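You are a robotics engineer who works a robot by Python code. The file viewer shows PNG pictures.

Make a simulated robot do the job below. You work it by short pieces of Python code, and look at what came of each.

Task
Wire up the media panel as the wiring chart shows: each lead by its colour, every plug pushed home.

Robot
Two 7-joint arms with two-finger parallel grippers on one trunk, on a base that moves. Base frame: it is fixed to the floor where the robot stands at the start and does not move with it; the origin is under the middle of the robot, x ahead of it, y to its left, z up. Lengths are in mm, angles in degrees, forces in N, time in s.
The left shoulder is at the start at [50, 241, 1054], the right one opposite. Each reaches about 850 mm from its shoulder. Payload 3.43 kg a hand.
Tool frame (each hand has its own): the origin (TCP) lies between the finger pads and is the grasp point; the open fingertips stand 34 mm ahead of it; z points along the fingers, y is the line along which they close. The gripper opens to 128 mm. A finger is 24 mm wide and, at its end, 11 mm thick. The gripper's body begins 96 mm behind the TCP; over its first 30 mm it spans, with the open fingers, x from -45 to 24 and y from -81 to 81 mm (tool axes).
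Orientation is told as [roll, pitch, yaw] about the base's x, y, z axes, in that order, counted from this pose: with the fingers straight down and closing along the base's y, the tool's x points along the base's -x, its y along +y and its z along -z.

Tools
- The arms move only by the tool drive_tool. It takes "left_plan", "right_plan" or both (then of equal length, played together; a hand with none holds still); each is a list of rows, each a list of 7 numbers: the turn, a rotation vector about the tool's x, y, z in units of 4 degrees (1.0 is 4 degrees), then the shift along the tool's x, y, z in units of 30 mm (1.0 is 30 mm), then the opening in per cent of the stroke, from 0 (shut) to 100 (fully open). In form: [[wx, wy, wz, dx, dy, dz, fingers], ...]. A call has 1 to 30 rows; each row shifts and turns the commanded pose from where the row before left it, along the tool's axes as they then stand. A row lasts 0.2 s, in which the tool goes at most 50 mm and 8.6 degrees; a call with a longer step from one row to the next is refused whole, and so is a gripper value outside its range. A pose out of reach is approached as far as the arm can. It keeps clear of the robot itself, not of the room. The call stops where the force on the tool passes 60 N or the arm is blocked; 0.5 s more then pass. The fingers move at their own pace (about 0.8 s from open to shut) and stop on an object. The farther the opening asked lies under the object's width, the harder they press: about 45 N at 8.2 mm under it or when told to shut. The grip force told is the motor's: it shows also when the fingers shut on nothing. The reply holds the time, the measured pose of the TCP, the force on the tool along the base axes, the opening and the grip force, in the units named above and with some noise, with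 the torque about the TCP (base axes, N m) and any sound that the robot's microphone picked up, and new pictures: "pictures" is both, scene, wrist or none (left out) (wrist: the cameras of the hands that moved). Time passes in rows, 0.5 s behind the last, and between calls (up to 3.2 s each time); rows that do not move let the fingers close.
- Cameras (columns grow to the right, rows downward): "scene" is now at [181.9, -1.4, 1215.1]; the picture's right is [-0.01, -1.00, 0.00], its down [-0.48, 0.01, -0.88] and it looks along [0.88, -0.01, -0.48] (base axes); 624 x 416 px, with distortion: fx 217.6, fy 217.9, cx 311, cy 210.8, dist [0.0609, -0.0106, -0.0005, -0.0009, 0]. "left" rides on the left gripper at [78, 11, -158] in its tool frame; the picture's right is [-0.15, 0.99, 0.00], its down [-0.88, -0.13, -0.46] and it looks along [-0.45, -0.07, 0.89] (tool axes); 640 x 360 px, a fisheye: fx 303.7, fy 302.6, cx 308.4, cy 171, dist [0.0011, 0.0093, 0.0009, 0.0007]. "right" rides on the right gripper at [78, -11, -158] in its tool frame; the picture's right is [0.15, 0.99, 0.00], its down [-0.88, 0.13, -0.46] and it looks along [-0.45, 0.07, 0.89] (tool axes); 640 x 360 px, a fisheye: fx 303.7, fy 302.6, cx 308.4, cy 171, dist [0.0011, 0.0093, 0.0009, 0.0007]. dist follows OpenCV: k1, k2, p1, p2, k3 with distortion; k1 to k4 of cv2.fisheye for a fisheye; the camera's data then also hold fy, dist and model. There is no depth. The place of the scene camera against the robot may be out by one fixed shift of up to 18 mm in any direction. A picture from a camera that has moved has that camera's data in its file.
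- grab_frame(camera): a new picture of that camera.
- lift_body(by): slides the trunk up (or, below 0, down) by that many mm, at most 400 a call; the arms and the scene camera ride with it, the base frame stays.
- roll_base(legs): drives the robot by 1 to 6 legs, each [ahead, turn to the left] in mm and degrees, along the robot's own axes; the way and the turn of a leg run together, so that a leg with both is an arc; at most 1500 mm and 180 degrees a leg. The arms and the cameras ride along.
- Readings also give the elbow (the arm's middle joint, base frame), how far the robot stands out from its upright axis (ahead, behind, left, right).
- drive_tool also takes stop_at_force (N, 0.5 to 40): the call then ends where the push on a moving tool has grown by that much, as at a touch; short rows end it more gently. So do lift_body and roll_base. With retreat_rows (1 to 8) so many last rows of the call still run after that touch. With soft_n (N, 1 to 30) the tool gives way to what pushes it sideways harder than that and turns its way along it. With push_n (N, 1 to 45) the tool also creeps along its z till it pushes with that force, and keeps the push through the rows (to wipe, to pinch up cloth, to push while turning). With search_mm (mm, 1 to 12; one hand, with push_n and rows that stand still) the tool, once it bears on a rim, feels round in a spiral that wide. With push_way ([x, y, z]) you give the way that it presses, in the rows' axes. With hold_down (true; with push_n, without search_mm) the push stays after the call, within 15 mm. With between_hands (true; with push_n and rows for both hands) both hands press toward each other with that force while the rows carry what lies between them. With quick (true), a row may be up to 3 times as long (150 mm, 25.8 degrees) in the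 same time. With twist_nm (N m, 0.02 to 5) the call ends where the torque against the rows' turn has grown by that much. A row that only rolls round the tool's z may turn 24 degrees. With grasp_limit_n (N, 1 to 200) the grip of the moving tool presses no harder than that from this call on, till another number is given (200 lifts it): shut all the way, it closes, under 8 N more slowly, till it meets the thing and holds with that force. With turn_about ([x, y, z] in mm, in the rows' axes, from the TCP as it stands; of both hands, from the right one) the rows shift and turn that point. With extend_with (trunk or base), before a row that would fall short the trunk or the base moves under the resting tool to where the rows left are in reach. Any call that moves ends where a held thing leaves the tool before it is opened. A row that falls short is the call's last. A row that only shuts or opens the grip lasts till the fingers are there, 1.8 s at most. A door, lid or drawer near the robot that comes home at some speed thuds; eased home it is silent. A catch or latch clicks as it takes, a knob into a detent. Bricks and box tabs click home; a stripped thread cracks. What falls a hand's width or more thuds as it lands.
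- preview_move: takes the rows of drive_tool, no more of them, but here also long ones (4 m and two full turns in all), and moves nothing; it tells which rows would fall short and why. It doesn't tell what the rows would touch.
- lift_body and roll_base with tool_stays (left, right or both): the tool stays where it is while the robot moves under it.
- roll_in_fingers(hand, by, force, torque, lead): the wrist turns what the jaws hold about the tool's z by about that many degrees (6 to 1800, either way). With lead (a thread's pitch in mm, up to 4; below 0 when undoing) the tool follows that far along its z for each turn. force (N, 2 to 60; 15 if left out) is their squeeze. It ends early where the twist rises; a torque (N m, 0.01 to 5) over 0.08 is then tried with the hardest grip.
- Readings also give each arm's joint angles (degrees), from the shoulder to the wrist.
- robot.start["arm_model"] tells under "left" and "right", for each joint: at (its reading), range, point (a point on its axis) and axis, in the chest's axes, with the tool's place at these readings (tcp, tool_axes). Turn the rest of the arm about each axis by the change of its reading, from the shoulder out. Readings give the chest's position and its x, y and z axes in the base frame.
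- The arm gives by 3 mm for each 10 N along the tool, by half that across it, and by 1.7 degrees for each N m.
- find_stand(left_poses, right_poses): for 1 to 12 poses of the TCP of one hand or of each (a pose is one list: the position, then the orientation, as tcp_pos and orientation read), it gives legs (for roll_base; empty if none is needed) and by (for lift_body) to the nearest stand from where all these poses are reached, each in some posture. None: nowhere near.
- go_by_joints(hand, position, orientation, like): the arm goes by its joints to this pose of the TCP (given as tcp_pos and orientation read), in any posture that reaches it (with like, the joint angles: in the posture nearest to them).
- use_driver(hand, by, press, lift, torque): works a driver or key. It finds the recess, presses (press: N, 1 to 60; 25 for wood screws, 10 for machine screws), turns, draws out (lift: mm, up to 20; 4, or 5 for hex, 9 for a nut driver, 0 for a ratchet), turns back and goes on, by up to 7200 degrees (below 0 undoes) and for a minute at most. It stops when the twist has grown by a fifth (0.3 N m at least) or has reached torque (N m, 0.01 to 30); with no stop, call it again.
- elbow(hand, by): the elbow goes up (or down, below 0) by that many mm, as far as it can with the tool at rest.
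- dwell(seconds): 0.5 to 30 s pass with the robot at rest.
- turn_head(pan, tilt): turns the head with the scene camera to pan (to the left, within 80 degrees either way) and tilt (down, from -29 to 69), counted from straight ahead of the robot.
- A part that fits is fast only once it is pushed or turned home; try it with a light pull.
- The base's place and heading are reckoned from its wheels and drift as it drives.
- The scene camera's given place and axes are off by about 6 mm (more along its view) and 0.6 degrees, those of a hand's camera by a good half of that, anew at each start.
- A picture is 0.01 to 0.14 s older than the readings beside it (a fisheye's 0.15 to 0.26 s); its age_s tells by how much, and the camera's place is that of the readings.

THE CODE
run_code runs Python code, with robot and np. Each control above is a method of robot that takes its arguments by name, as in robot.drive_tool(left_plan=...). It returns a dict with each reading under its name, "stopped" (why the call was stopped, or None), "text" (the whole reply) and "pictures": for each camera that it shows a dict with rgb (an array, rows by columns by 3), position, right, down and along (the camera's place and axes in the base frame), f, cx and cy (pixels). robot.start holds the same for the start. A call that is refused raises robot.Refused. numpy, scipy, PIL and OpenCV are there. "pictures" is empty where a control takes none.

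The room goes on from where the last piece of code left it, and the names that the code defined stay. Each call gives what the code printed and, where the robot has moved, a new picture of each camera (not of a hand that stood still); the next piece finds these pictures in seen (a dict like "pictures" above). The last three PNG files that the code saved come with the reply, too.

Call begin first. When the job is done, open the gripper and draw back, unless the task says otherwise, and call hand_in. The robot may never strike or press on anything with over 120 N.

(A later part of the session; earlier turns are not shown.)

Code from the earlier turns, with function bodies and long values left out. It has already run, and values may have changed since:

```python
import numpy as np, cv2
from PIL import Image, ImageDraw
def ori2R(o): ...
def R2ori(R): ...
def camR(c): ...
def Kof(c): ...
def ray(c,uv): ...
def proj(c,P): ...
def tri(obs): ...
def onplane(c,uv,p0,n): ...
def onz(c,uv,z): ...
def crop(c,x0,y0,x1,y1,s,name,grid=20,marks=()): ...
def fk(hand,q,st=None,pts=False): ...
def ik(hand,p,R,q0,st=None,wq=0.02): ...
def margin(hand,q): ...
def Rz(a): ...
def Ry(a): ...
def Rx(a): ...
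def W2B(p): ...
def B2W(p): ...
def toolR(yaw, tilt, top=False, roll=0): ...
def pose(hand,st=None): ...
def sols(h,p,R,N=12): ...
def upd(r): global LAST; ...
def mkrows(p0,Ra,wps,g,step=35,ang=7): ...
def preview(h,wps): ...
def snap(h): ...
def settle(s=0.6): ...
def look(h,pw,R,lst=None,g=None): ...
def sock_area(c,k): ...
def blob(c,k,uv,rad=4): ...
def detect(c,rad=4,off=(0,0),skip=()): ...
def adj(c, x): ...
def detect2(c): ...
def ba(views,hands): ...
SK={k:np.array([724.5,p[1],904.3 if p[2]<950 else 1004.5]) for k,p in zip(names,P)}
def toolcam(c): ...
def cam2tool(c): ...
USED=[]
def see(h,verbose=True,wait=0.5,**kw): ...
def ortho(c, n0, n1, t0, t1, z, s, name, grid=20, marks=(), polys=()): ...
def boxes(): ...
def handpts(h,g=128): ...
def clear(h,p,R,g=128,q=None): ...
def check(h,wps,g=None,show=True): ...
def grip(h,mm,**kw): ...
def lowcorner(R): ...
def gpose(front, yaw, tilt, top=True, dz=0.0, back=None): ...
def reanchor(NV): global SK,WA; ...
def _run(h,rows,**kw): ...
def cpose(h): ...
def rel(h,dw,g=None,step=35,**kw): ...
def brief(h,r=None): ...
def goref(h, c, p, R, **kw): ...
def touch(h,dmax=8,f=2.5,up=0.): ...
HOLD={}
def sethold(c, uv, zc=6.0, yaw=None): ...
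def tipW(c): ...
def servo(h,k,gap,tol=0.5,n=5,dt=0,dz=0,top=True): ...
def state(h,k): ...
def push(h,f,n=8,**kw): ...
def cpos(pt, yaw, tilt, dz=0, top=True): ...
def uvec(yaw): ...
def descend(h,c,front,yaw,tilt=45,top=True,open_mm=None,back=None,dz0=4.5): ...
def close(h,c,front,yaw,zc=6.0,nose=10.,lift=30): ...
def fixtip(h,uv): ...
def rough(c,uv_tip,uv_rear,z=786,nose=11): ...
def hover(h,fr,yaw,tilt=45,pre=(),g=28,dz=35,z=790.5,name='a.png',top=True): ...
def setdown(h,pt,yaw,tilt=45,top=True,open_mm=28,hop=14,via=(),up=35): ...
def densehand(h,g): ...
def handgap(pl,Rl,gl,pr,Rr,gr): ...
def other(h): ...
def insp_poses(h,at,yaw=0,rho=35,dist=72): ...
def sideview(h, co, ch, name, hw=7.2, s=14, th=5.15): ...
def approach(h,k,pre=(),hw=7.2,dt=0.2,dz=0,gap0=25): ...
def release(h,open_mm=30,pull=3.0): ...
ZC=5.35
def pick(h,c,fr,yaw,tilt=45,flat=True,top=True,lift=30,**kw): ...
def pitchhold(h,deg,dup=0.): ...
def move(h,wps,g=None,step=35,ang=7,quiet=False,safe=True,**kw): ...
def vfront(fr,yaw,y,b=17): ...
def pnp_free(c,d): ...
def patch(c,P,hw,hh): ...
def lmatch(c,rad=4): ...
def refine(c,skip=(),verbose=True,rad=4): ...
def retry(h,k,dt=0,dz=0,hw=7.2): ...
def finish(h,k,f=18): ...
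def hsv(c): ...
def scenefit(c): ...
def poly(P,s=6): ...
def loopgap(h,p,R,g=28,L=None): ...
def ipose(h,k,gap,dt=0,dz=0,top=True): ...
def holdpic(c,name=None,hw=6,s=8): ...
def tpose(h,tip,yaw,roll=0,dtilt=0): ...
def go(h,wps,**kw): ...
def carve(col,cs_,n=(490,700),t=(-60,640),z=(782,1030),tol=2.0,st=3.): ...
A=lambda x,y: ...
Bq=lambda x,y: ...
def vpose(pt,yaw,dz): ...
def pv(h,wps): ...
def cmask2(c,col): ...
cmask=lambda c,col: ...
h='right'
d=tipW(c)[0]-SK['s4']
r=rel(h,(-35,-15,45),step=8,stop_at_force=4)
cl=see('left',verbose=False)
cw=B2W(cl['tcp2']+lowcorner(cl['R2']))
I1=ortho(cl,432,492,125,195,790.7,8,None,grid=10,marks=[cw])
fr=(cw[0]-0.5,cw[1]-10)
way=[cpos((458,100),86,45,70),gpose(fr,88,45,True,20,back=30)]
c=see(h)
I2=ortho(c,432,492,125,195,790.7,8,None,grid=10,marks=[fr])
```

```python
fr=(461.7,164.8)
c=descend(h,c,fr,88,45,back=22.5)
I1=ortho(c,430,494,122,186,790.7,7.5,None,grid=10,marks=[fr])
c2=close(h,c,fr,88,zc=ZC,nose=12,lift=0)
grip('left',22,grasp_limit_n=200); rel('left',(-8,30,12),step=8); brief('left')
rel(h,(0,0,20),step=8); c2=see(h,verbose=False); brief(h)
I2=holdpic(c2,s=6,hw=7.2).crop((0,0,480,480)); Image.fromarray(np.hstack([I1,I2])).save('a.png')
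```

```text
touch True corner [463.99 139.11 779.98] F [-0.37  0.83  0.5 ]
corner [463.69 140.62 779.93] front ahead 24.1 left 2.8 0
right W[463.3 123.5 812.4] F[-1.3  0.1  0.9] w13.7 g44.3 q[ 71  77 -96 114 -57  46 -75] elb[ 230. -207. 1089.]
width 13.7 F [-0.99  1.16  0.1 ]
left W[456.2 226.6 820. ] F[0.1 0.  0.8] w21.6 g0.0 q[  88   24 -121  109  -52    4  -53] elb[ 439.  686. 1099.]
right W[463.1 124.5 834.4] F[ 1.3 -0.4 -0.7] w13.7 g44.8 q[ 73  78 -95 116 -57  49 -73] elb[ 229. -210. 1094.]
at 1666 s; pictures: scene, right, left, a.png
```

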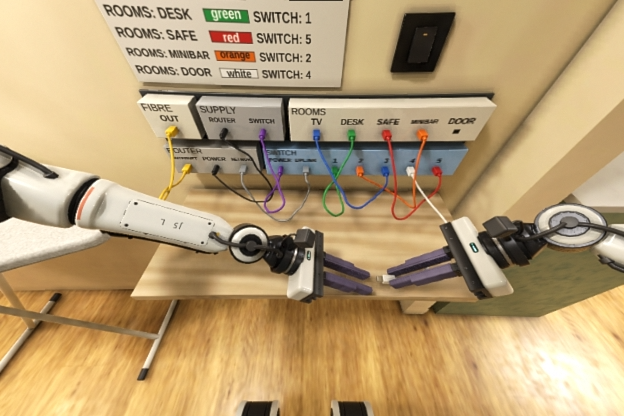

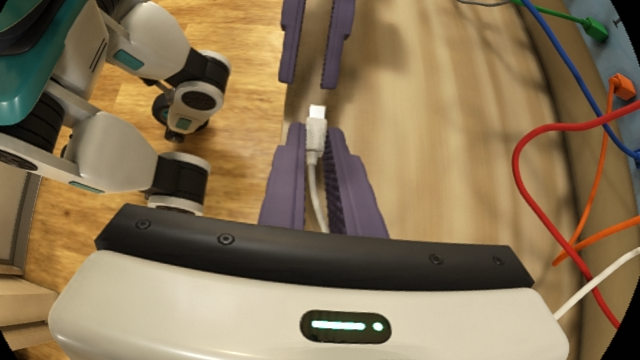

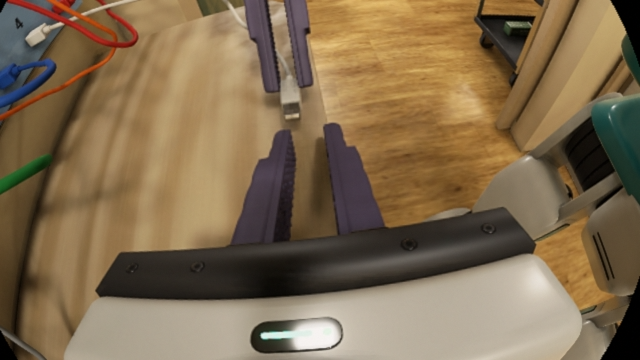

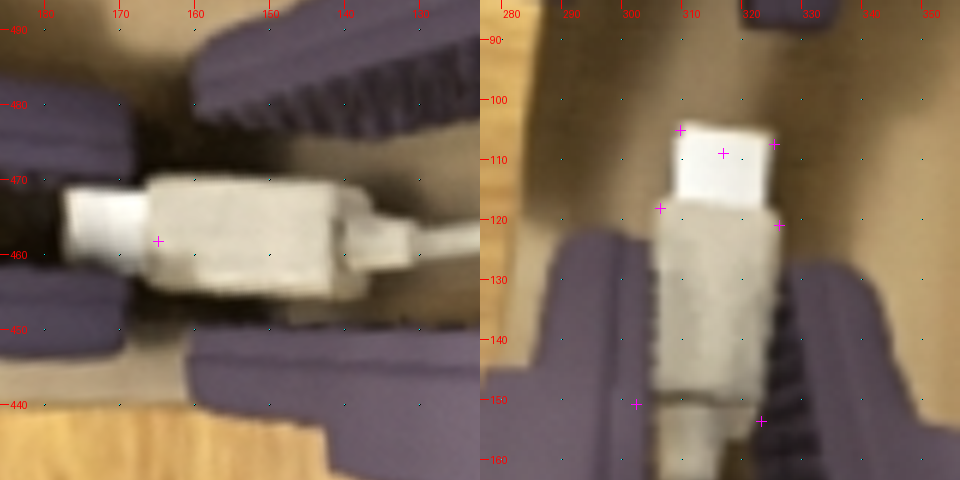

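```python
h='right'
HOLD[h]['tip']=HOLD[h]['tip']+1.0*HOLD[h]['u']
r=go('left',[cpos((435,330),-88,55,50),cpos((440,480),-88,50,80),(W2B((440,650,960)),toolR(-72,52,True))],step=20,quiet=True)
way=[tpose(h,(470,150,900),80),tpose(h,(520,80,1020),52),tpose(h,(600,10,1040),18),ipose(h,'door',50,dz=5)]
print(check(h,way))
print(HOLD[h])
import inspect
```

```text
check [(68.6, ('shelf', 'finger')), (70.0, ('panel', 'finger')), (99.5, ('stub', 'body')), (110.5, ('wall', 'finger'))] ikerr 0.0 margin 16 q [  90.   76.  -73.  123. -114.   74.   49.]
([(68.6, ('shelf', 'finger')), (70.0, ('panel', 'finger')), (99.5, ('stub', 'body')), (110.5, ('wall', 'finger')), (112.7, ('sw', 'finger')), (136.4, ('shelf', 'body')), (142.6, ('stub', 'finger')), (155.7, ('stub', 'cam')), (161.9, ('stub', 'wrist')), (162.0, ('sw', 'cam')), (164.0, ('panel', 'body')), (171.9, ('stub', 'arm')), (177.6, ('sw', 'body')), (177.9, ('wall', 'cam')), (183.3, ('shelf', 'wrist')), (193.4, ('panel', 'cam')), (194.6, ('wall', 'body')), (206.6, ('panel', 'wrist')), (212.1, ('sw', 'wrist')), (221.9, ('shelf', 'arm')), (226.9, ('wall', 'wrist')), (231.8, ('counter', 'wrist')), (234.8, ('panel', 'arm')), (241.8, ('counter', 'arm')), (246.6, ('counter', 'body')), (247.5, ('shelf', 'cam')), (250.9, ('sw', 'arm')), (266.0, ('wall', 'arm')), (281.8, ('counter', 'finger')), (345.7, ('counter', 'cam')), (640.2, ('board', 'finger')), (722.8, ('board', 'body')), (730.4, ('board', 'cam')), (768.7, ('board', 'wrist')), (810.6, ('board', 'arm'))], np.float64(0.005974777984357325))
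{'tip': array([17.88, -0.4 , 56.63]), 'u': array([0.7 , 0.  , 0.71]), 'up': array([ 0.71,  0.  , -0.7 ]), 'nose': 12}
at 1671 s; pictures: scene, left
```

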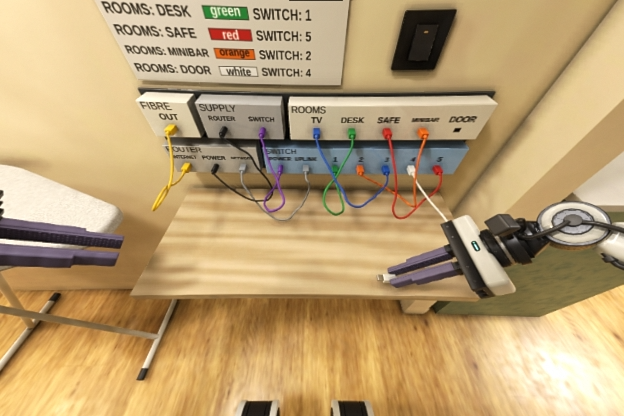

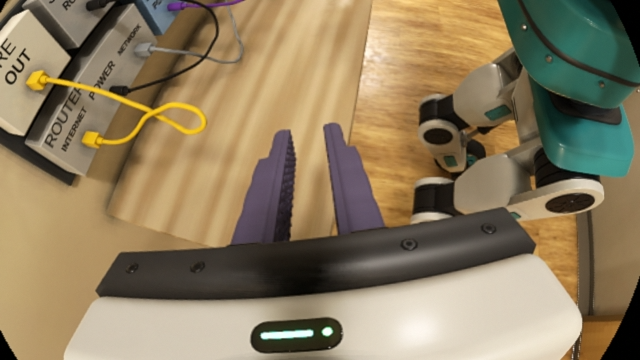

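```python
r=go(h,way[:2],step=12,ang=5)
brief(h)
c=snap('scene'); crop(c,340,90,560,300,4,'a.png',grid=0)
c=see(h,verbose=False); Image.fromarray(c['rgb']).resize((1280,720),Image.LANCZOS).save('b.png')
```

```text
right W[ 486.4   39.4 1047.4] F[-0.8  0.2  0.7] w13.7 g44.7 q[ 88  99 -69 127 -60  63 -24] elb[ 124. -218. 1132.]
   err 1.9 mm 0.1 deg
right W[ 486.4   39.4 1047.4] F[-0.8  0.2  0.7] w13.7 g44.7 q[ 88  99 -69 127 -60  63 -24] elb[ 124. -218. 1132.]
at 1676 s; pictures: scene, right, a.png, b.png
```

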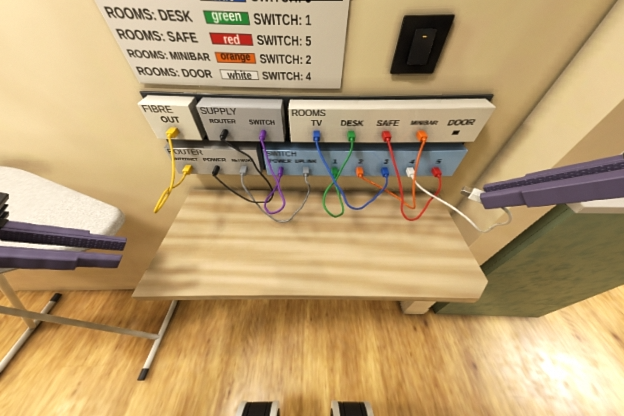

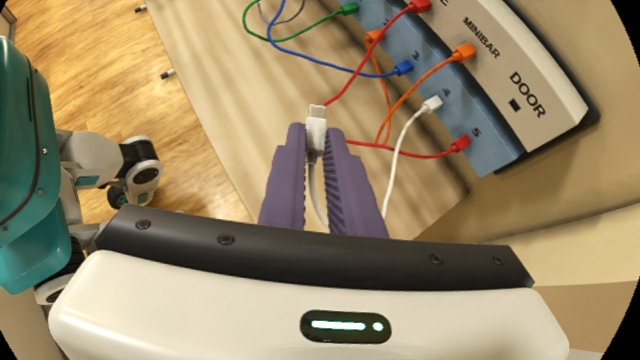

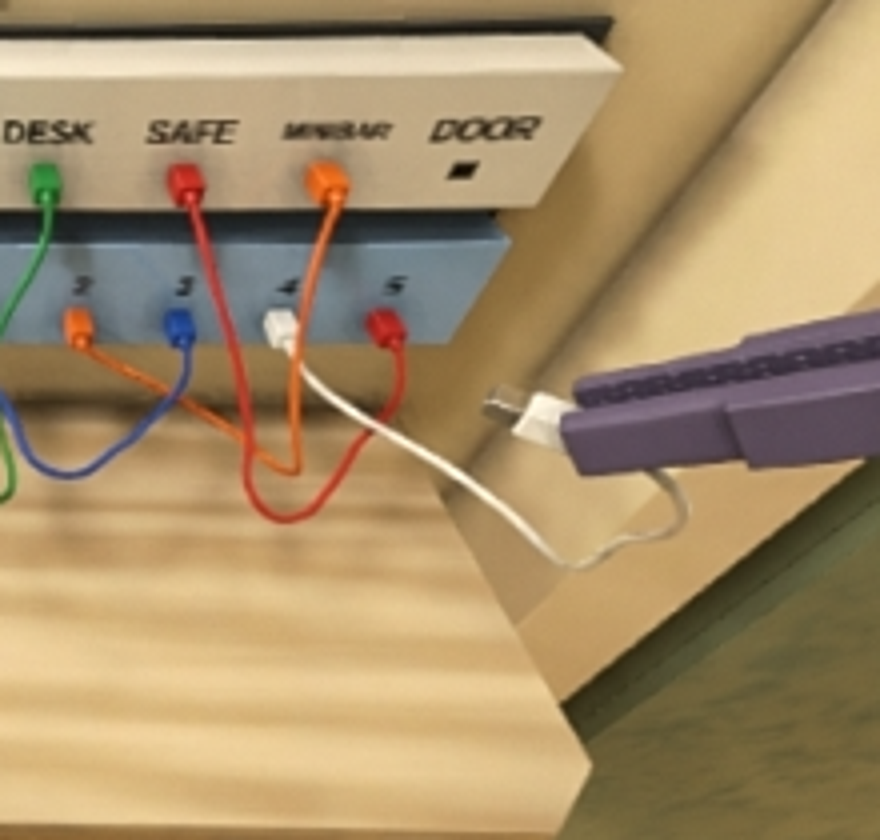

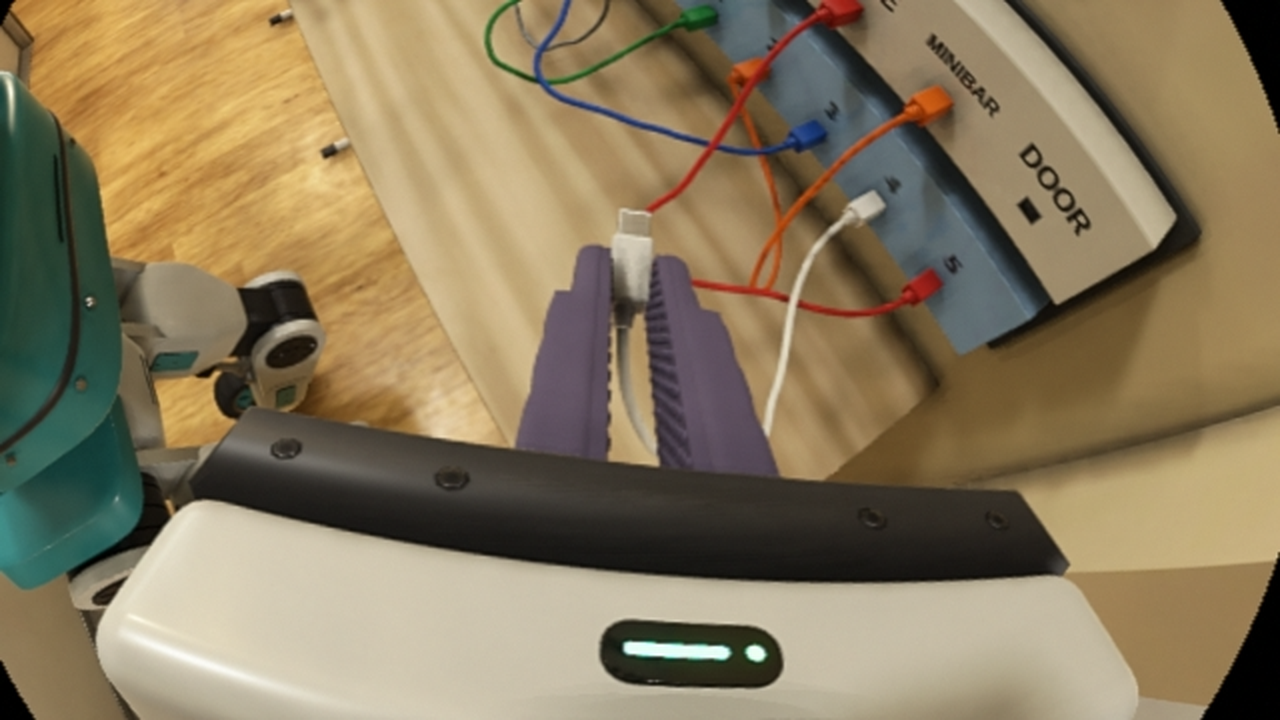

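```python
r=go(h,way[2:],step=12,ang=5)
d=approach(h,'door',dt=0); print(d)
```

```text
right W[ 620.2   -2.7 1037.4] F[ 1.1 -0.6  0.4] w13.7 g45.3 q[  88   76  -72  123 -115   73   49] elb[ 244. -207. 1130.]
   err 2.0 mm 0.4 deg
check [(45.0, ('panel', 'finger')), (85.4, ('stub', 'body')), (85.5, ('wall', 'finger')), (96.3, ('sw', 'finger'))] ikerr 0.0 margin 26 q [  87.   73.  -73.  118. -116.   71.   48.]
servo 6 err [22.52  0.68 -1.57] yaw 0.0 pitch -0.3 roll 0.0
servo 5 err [-0.36  0.14  0.85] yaw 0.0 pitch 0.1 roll 0.0
servo 5 err [-0.51  0.1  -0.13] yaw 0.1 pitch 0.2 roll 0.0
right W[ 677.8   -2.6 1030.3] F[-3.6 -2.2  0.3] w13.7 g45.1 q[  87   68  -74  111 -118   70   46] elb[ 285. -191. 1126.] | stopped in row 16 (right hand): the force on the tool changed by as much as was asked; the commanded pose now lies on the row's line, as far along as the tool got
nose - socket [ 5.25  0.01 -0.97] 5 F [-3.21 -2.48  0.8 ]
[ 5.25  0.01 -0.97]
at 1688 s; pictures: scene, right, a.png
```

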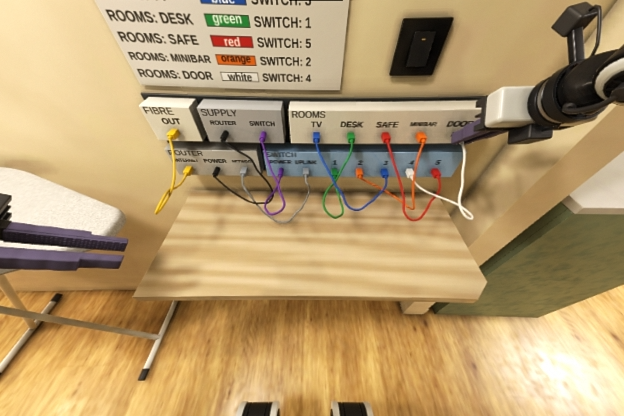

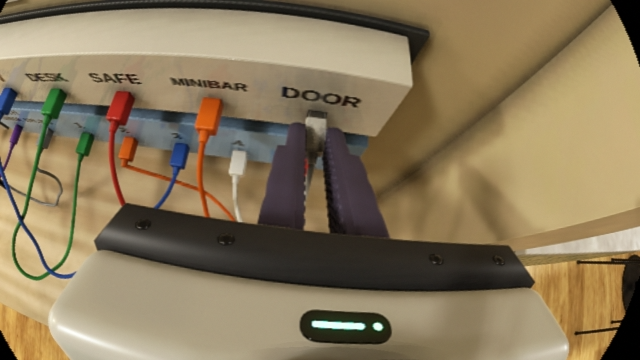

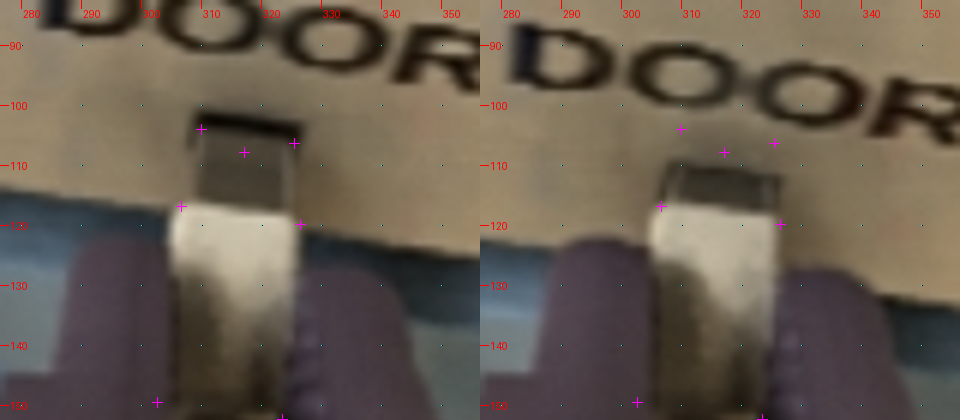

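```python
finish(h,'door'); print(USED, len(USED))
```

```text
right W[ 682.5   -2.1 1032.1] F[-18.4  -2.5   1.5] w13.7 g45.3 q[  87   66  -73  109 -117   71   44] elb[ 293. -185. 1126.] | heard: snap
nose - socket [11.02 -0.12 -0.59] 4 F [-17.35  -0.84   1.8 ]
pull [ 4.46 -1.85 -1.3 ] moved [-1.46 -0.35 -0.6 ] []
re-push [-9.11 -2.03  0.3 ]
right W[ 684.3   -0.8 1030.3] F[ 0.6 -0.2  0.2] w29.4 g0.1 q[  87   67  -73  110 -118   70   46] elb[ 292. -188. 1127.]
['spower', 'sswitch', 's1', 'uplink', 'rpower', 'network', 'srouter', 's2', 'desk', 'minibar', 'internet', 'out', 's3', 'tv', 's5', 'safe', 's4', 'door'] 18
at 1698 s; pictures: scene, right, b.png
```

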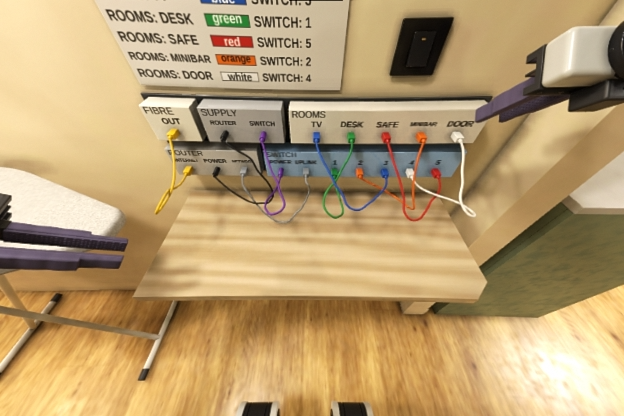

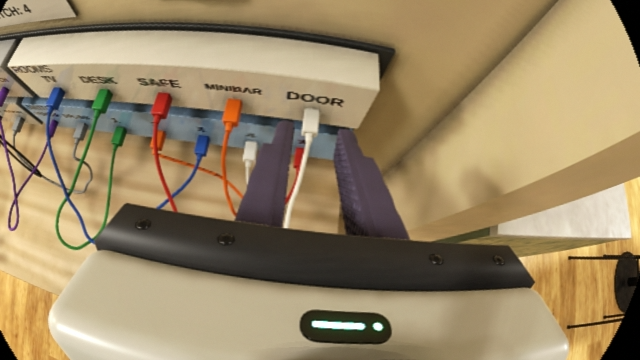

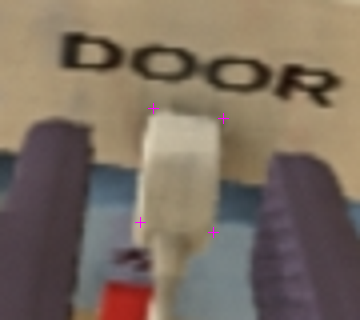

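```python
for k,v in SK.items(): print(k,np.round(v,1))
brief(h)
p0,R0=pose(h); print(B2W(p0))
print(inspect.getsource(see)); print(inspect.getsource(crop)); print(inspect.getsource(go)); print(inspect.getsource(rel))
wps=[(W2B((625,t,1100)),R0) for t in (60,180,300,420)]
check(h,wps)
print(pv(h,wps))
```

```text
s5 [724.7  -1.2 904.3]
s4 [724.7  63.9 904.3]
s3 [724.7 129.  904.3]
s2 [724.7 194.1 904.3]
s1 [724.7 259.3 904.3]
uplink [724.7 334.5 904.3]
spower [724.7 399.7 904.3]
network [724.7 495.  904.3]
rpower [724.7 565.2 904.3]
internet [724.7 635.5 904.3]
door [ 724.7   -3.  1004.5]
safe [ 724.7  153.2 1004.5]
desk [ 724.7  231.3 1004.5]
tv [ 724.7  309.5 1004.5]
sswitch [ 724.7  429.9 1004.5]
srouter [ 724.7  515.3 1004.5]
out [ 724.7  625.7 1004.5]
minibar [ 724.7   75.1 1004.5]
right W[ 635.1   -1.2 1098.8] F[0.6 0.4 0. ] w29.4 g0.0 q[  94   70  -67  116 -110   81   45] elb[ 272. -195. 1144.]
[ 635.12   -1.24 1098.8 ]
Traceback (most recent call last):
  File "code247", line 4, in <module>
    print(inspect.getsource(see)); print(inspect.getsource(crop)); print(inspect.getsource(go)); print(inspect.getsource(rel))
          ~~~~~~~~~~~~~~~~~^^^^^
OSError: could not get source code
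at 1698 s; pictures: none, as the robot has not moved
```

```python
wps=[(W2B((625,t,1100)),R0) for t in (60,180,300,420)]
_=check(h,wps)
print(pv(h,wps))
print(B2W(pose('left')[0]))
```

```text
check [(31.4, ('stub', 'body')), (34.2, ('stub', 'wrist')), (44.2, ('stub', 'arm')), (45.4, ('sw', 'body'))] ikerr 0.0 margin 2 q [  99.   -4.  -73.   87. -129.  104.   80.]
right hand would fall short: row 13, 14, 15, 16, 17 (row 13: the arm is stretched; short by 47.0 mm and 0.0 degrees; no clear posture reaches the last pose from here; it does with the base 450.0 mm ahead and 0.0 to the left; with extend_with the robot looks for a place from which the rows are in reach)
[443.19 651.13 960.  ]
at 1698 s; pictures: scene
```

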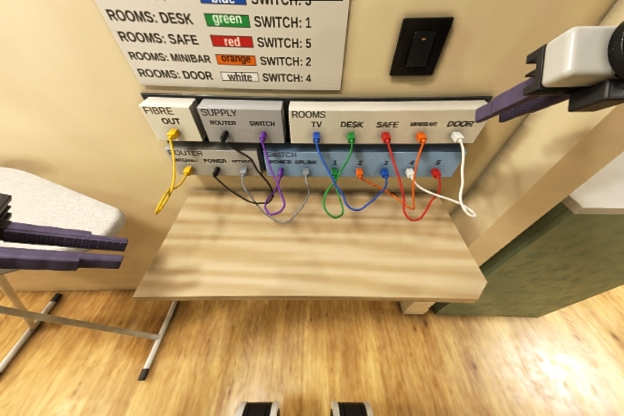

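```python
import types
def names(co):
    s=set(co.co_names)
    for k in co.co_consts:
        if isinstance(k,types.CodeType): s|=names(k)
    return s
G=globals()
for nm in ('R0','p0','wps','way','k','v','f','d','c','r'):
    print(nm,[n for n,o in list(G.items()) if isinstance(o,types.FunctionType) and nm in names(o.__code__)])
print(np.round(R0,3))
print(np.round(pose(h)[1],3))
```

```text
R0 ['ori2R', 'R2ori', 'toolR']
p0 []
wps []
way []
k []
v []
f []
d []
c []
r []
[[ 0.67 -0.3   0.68]
 [-0.21 -0.95 -0.22]
 [ 0.71  0.   -0.7 ]]
[[-0.87  0.49  0.09]
 [ 0.5   0.85  0.2 ]
 [ 0.02  0.21 -0.98]]
at 1698 s; pictures: none, as the robot has not moved
```

```python
Rins=R0.copy()
R0=np.diag([-1.,1.,-1.])
print(np.round(pose(h)[1]-Rins,3))
print(np.round(toolR(0,45,True),3))
wps=[(W2B((625,t,1100)),Rins) for t in (60,180,300)]
_=check(h,wps)
print(pv(h,wps))
```

```text
[[0. 0. 0.]
 [0. 0. 0.]
 [0. 0. 0.]]
[[ 0.68 -0.3   0.68]
 [-0.21 -0.95 -0.21]
 [ 0.71  0.   -0.71]]
check [(64.6, ('panel', 'finger')), (85.2, ('sw', 'finger')), (102.2, ('wall', 'finger')), (122.6, ('stub', 'body'))] ikerr 0.0 margin 14 q [ 101.   19.  -76.  107. -121.  101.   81.]
every row is in reach
at 1698 s; pictures: scene
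```

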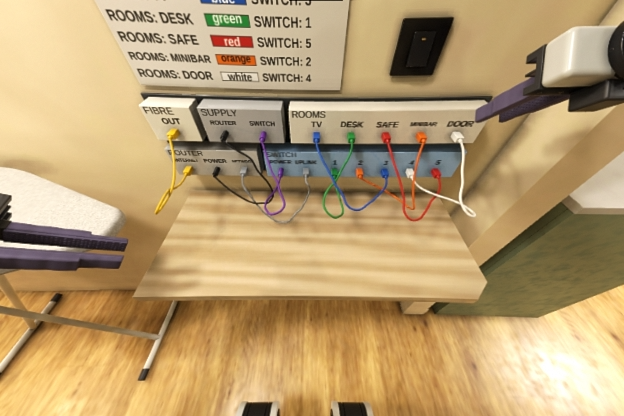

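```python
VIEWS=[]
def plugtile(c,k,s=7,half=(26,30)):
    S=SK[k]; uv=proj(c,W2B(S+[-12,0,0]))
    from PIL import ImageDraw
    x0,y0=int(uv[0])-half[0]//1,int(uv[1])-half[1]//1
    sc=4
    im=Image.fromarray(c['rgb']).crop((x0,y0,x0+2*half[0],y0+2*half[1])).resize((2*half[0]*sc,2*half[1]*sc),Image.BICUBIC)
    dr=ImageDraw.Draw(im)
    for q in proj(c,[W2B(S+[-a,b*7.2,5.3]) for a in (0,25.5) for b in (-1,1)]):
        x,y=(q[0]-x0+0.5)*sc,(q[1]-y0+0.5)*sc
        dr.line([x-3,y,x+3,y],fill=(255,0,255)); dr.line([x,y-3,x,y+3],fill=(255,0,255))
    dr.text((3,3),k,fill=(255,0,0))
    return np.array(im)
c=see(h,verbose=False); VIEWS.append(c)
for t in (105,195,285):
    go(h,[(W2B((625,t,1100)),Rins)],step=15,quiet=True)
    c=see(h,verbose=False); VIEWS.append(c)
Image.fromarray(np.vstack([np.hstack([VIEWS[0]['rgb'],VIEWS[1]['rgb']]),np.hstack([VIEWS[2]['rgb'],VIEWS[3]['rgb']])])).save('a.png')
brief(h)
```

```text
right W[ 626.7  283.8 1098.8] F[ 0.5 -1.   0.4] w29.4 g0.0 q[ 101   22  -76  108 -121  100   80] elb[ 442.   -4. 1185.]
at 1705 s; pictures: scene, right, a.png
```

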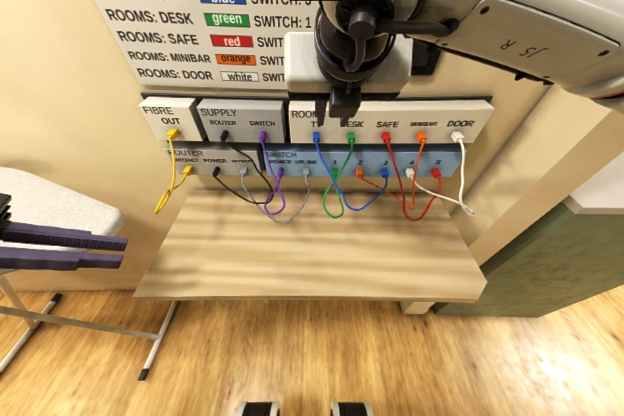

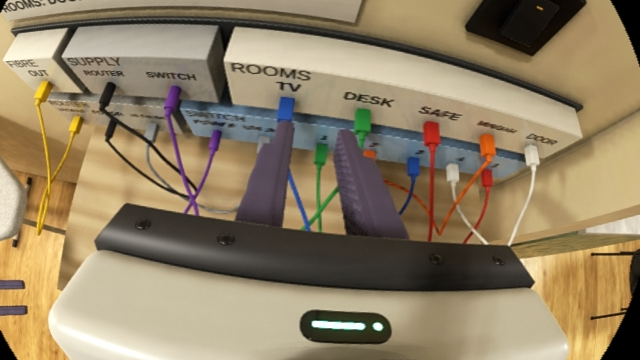

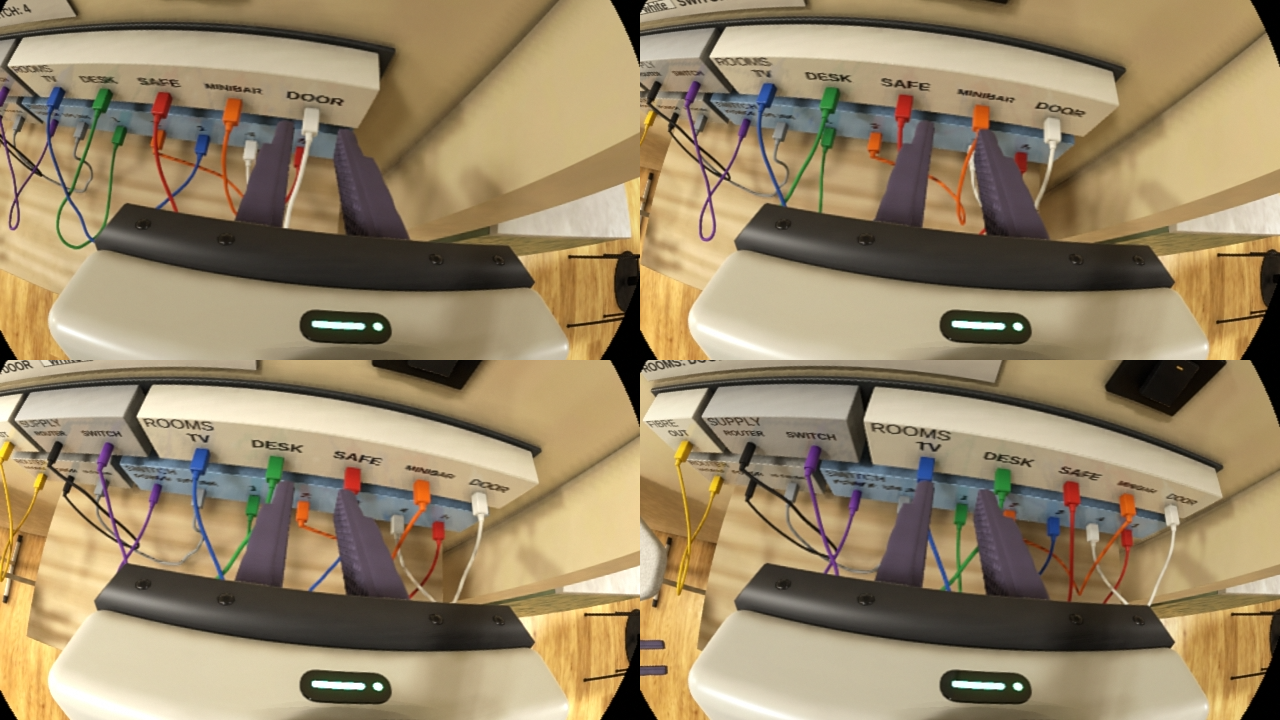

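```python
sel=[('tv',2),('desk',2),('safe',1),('minibar',1),('door',0),('s1',3),('s2',2),('s3',0),('s4',2),('s5',2)]
T=[plugtile(VIEWS[i],k) for k,i in sel]
Image.fromarray(np.vstack([np.hstack(T[:5]),np.hstack(T[5:])])).save('a.png')
wps=[(W2B((600,150,1110)),Rins),(W2B((540,20,1110)),Rins),(W2B((440,-20,1090)),toolR(25,45,True))]
_=check(h,wps); print(pv(h,wps))
```

```text
check [(77.2, ('panel', 'finger')), (106.8, ('sw', 'finger')), (114.5, ('wall', 'finger')), (166.1, ('stub', 'finger'))] ikerr 0.0 margin 6 q [105. 112. -68. 137. -69.  73.   5.]
every row is in reach
at 1705 s; pictures: scene, a.png
```

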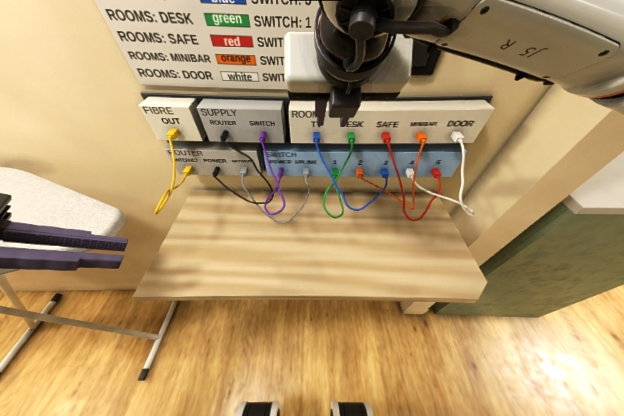

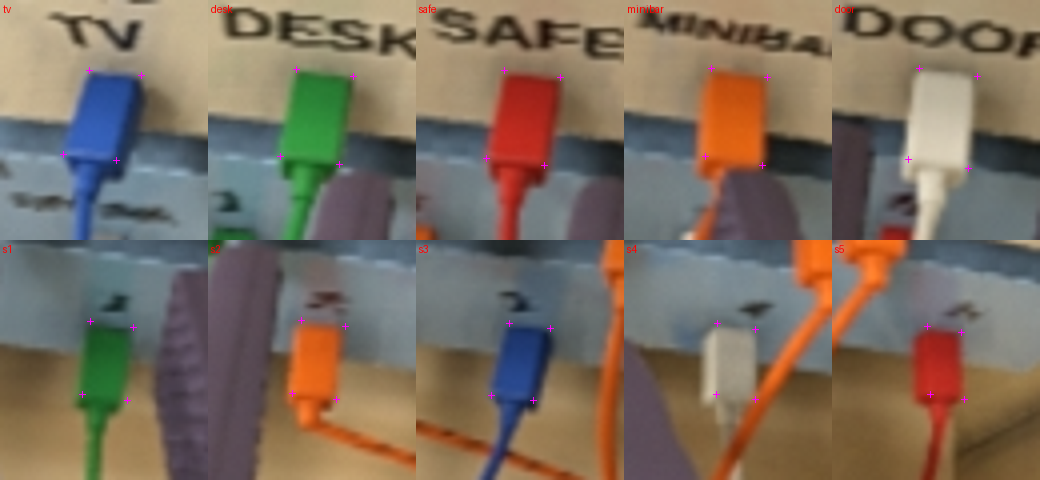

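```python
wps=[(W2B((600,150,1110)),Rins),(W2B((540,20,1110)),Rins),(W2B((470,-30,1090)),toolR(25,45,True))]
go(h,wps,step=18,quiet=True); brief(h)
RL=toolR(-10,45,True)
wl=[(W2B((470,650,1080)),toolR(-55,50,True)),(W2B((560,640,1105)),toolR(-25,45,True)),(W2B((622,600,1100)),RL),(W2B((622,460,1100)),RL),(W2B((622,370,1100)),RL)]
_=check('left',wl); print(pv('left',wl))
```

```text
right W[ 473.   -32.1 1088.6] F[ 0.4  0.7 -0.1] w29.4 g0.0 q[ 94 108 -63 132 -72  68   3] elb[  67. -211. 1129.]
check [(69.4, ('panel', 'finger')), (107.1, ('wall', 'finger')), (154.7, ('board', 'body')), (168.3, ('board', 'finger'))] ikerr 0.0 margin 20 q [ 116.   27.  -91.  110. -108.   80.   77.]
every row is in reach
at 1709 s; pictures: scene, right
```

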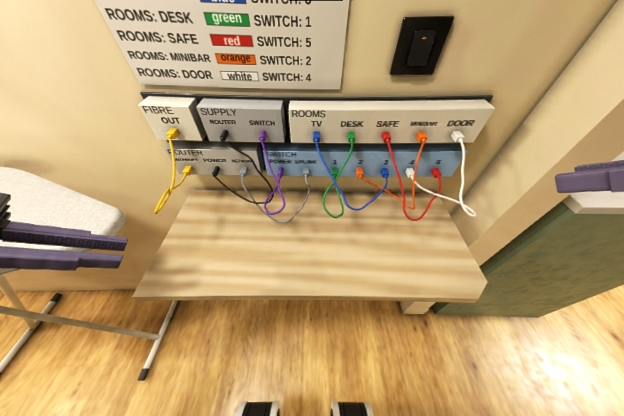

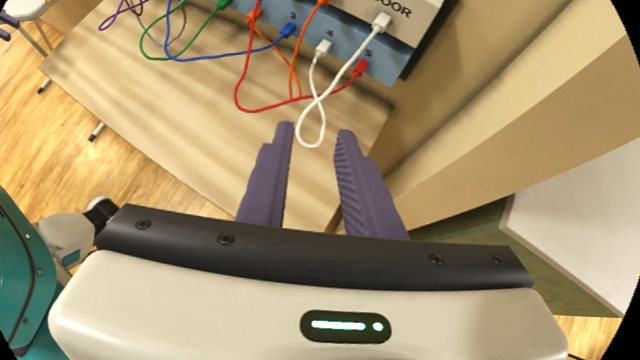

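```python
LV=[]
go('left',wl[:3],step=18,quiet=True); LV.append(see('left',verbose=False))
go('left',[(W2B((622,530,1100)),RL)],step=15,quiet=True); LV.append(see('left',verbose=False))
go('left',wl[3:4],step=15,quiet=True); LV.append(see('left',verbose=False))
go('left',wl[4:5],step=15,quiet=True); LV.append(see('left',verbose=False))
brief('left')
Image.fromarray(np.vstack([np.hstack([LV[0]['rgb'],LV[1]['rgb']]),np.hstack([LV[2]['rgb'],LV[3]['rgb']])])).save('a.png')
ks=['out','srouter','sswitch','internet','rpower','network','spower','uplink']
rows=[np.hstack([plugtile(c,k) for k in ks]) for c in LV]
Image.fromarray(np.vstack(rows)).save('b.png')
```

```text
left W[ 621.7  372.8 1099.4] F[-0.  -0.2  0.1] w21.6 g0.1 q[ 114   27  -90  111 -109   81   76] elb[ 411.  695. 1244.]
at 1720 s; pictures: scene, left, a.png, b.png
```

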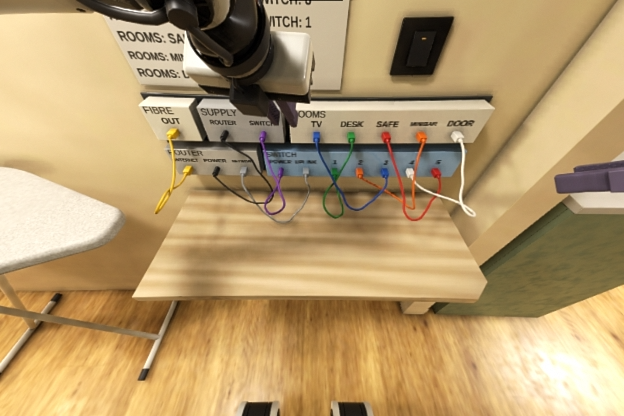

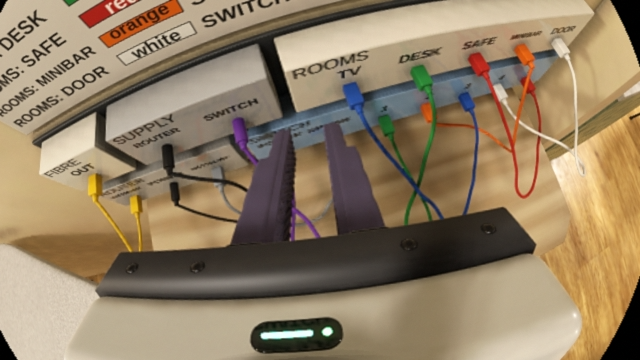

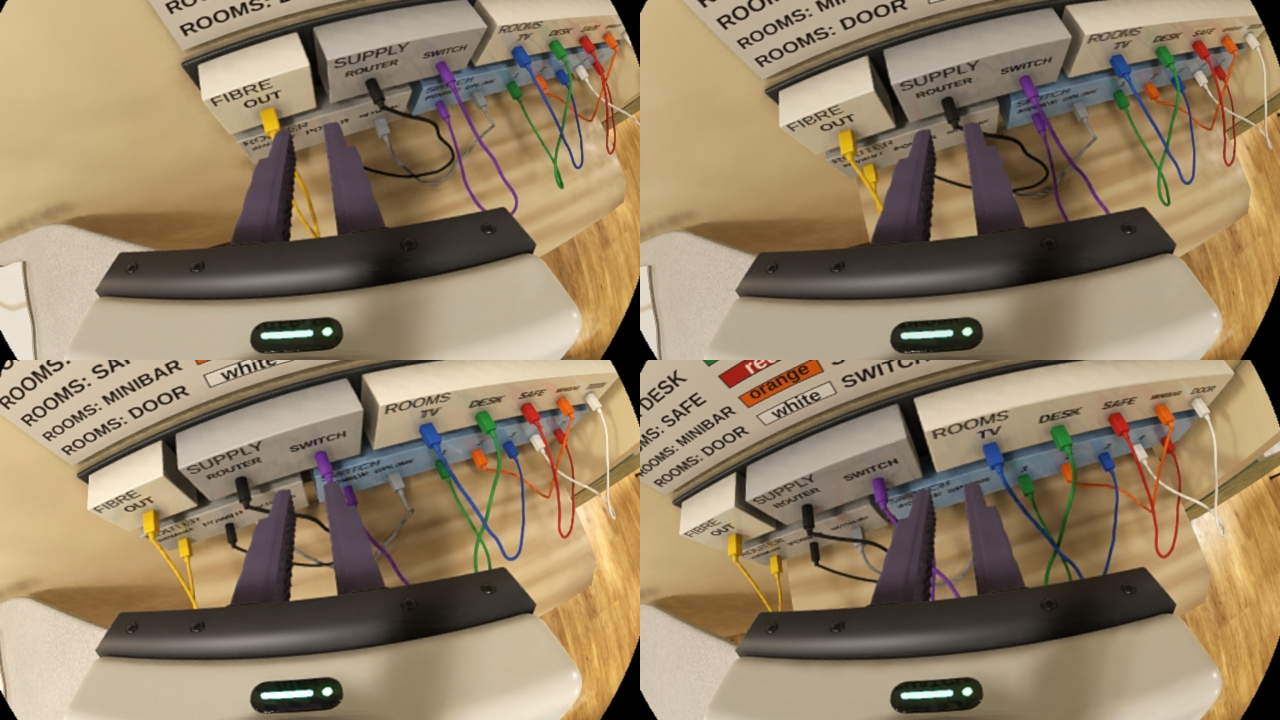

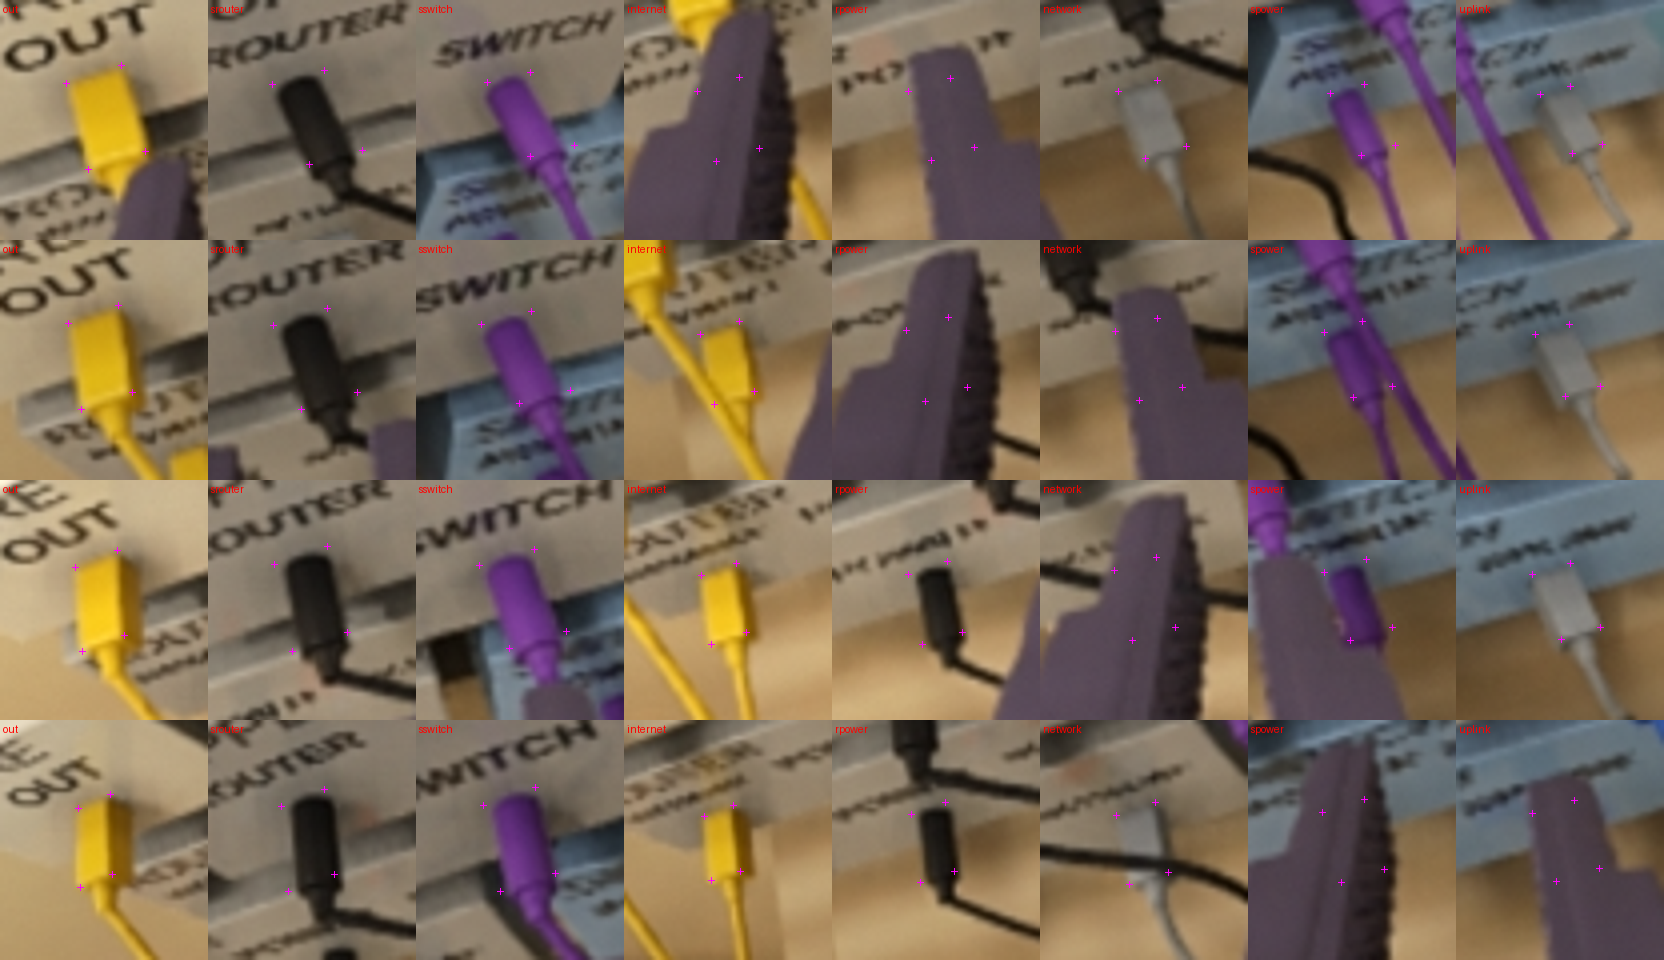

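```python
wl=[(W2B((590,480,1110)),RL),(W2B((520,620,1110)),toolR(-25,45,True)),(W2B((430,670,1080)),toolR(-50,50,True))]
_=check('left',wl)
go('left',wl,step=18,quiet=True); brief('left')
grip('left',120); grip('right',120); brief('left'); brief('right')
r=robot.turn_head(pan=-10,tilt=8)
c=snap('scene')
Image.fromarray(c['rgb']).resize((1872,1248),Image.LANCZOS).save('a.png')
```

```text
check [(80.7, ('panel', 'finger')), (118.0, ('wall', 'finger')), (188.5, ('wall', 'cam')), (189.9, ('wall', 'body'))] ikerr 0.0 margin 12 q [121. 112. -89. 127. -55.  77. -28.]
left W[ 432.4  671.2 1078.2] F[0.1 0.  0.7] w21.6 g0.0 q[118 112 -87 127 -55  76 -30] elb[  63.  871. 1082.]
left W[ 432.7  671.1 1078.3] F[-0.7  0.5 -0.1] w120.4 g0.0 q[118 112 -87 127 -55  76 -29] elb[  63.  871. 1082.]
right W[ 473.   -32.1 1088.4] F[-0.2  0.4  0. ] w120.4 g0.2 q[ 96 108 -64 131 -72  69   2] elb[  71. -209. 1129.]
at 1729 s; pictures: scene, right, left, a.png
```

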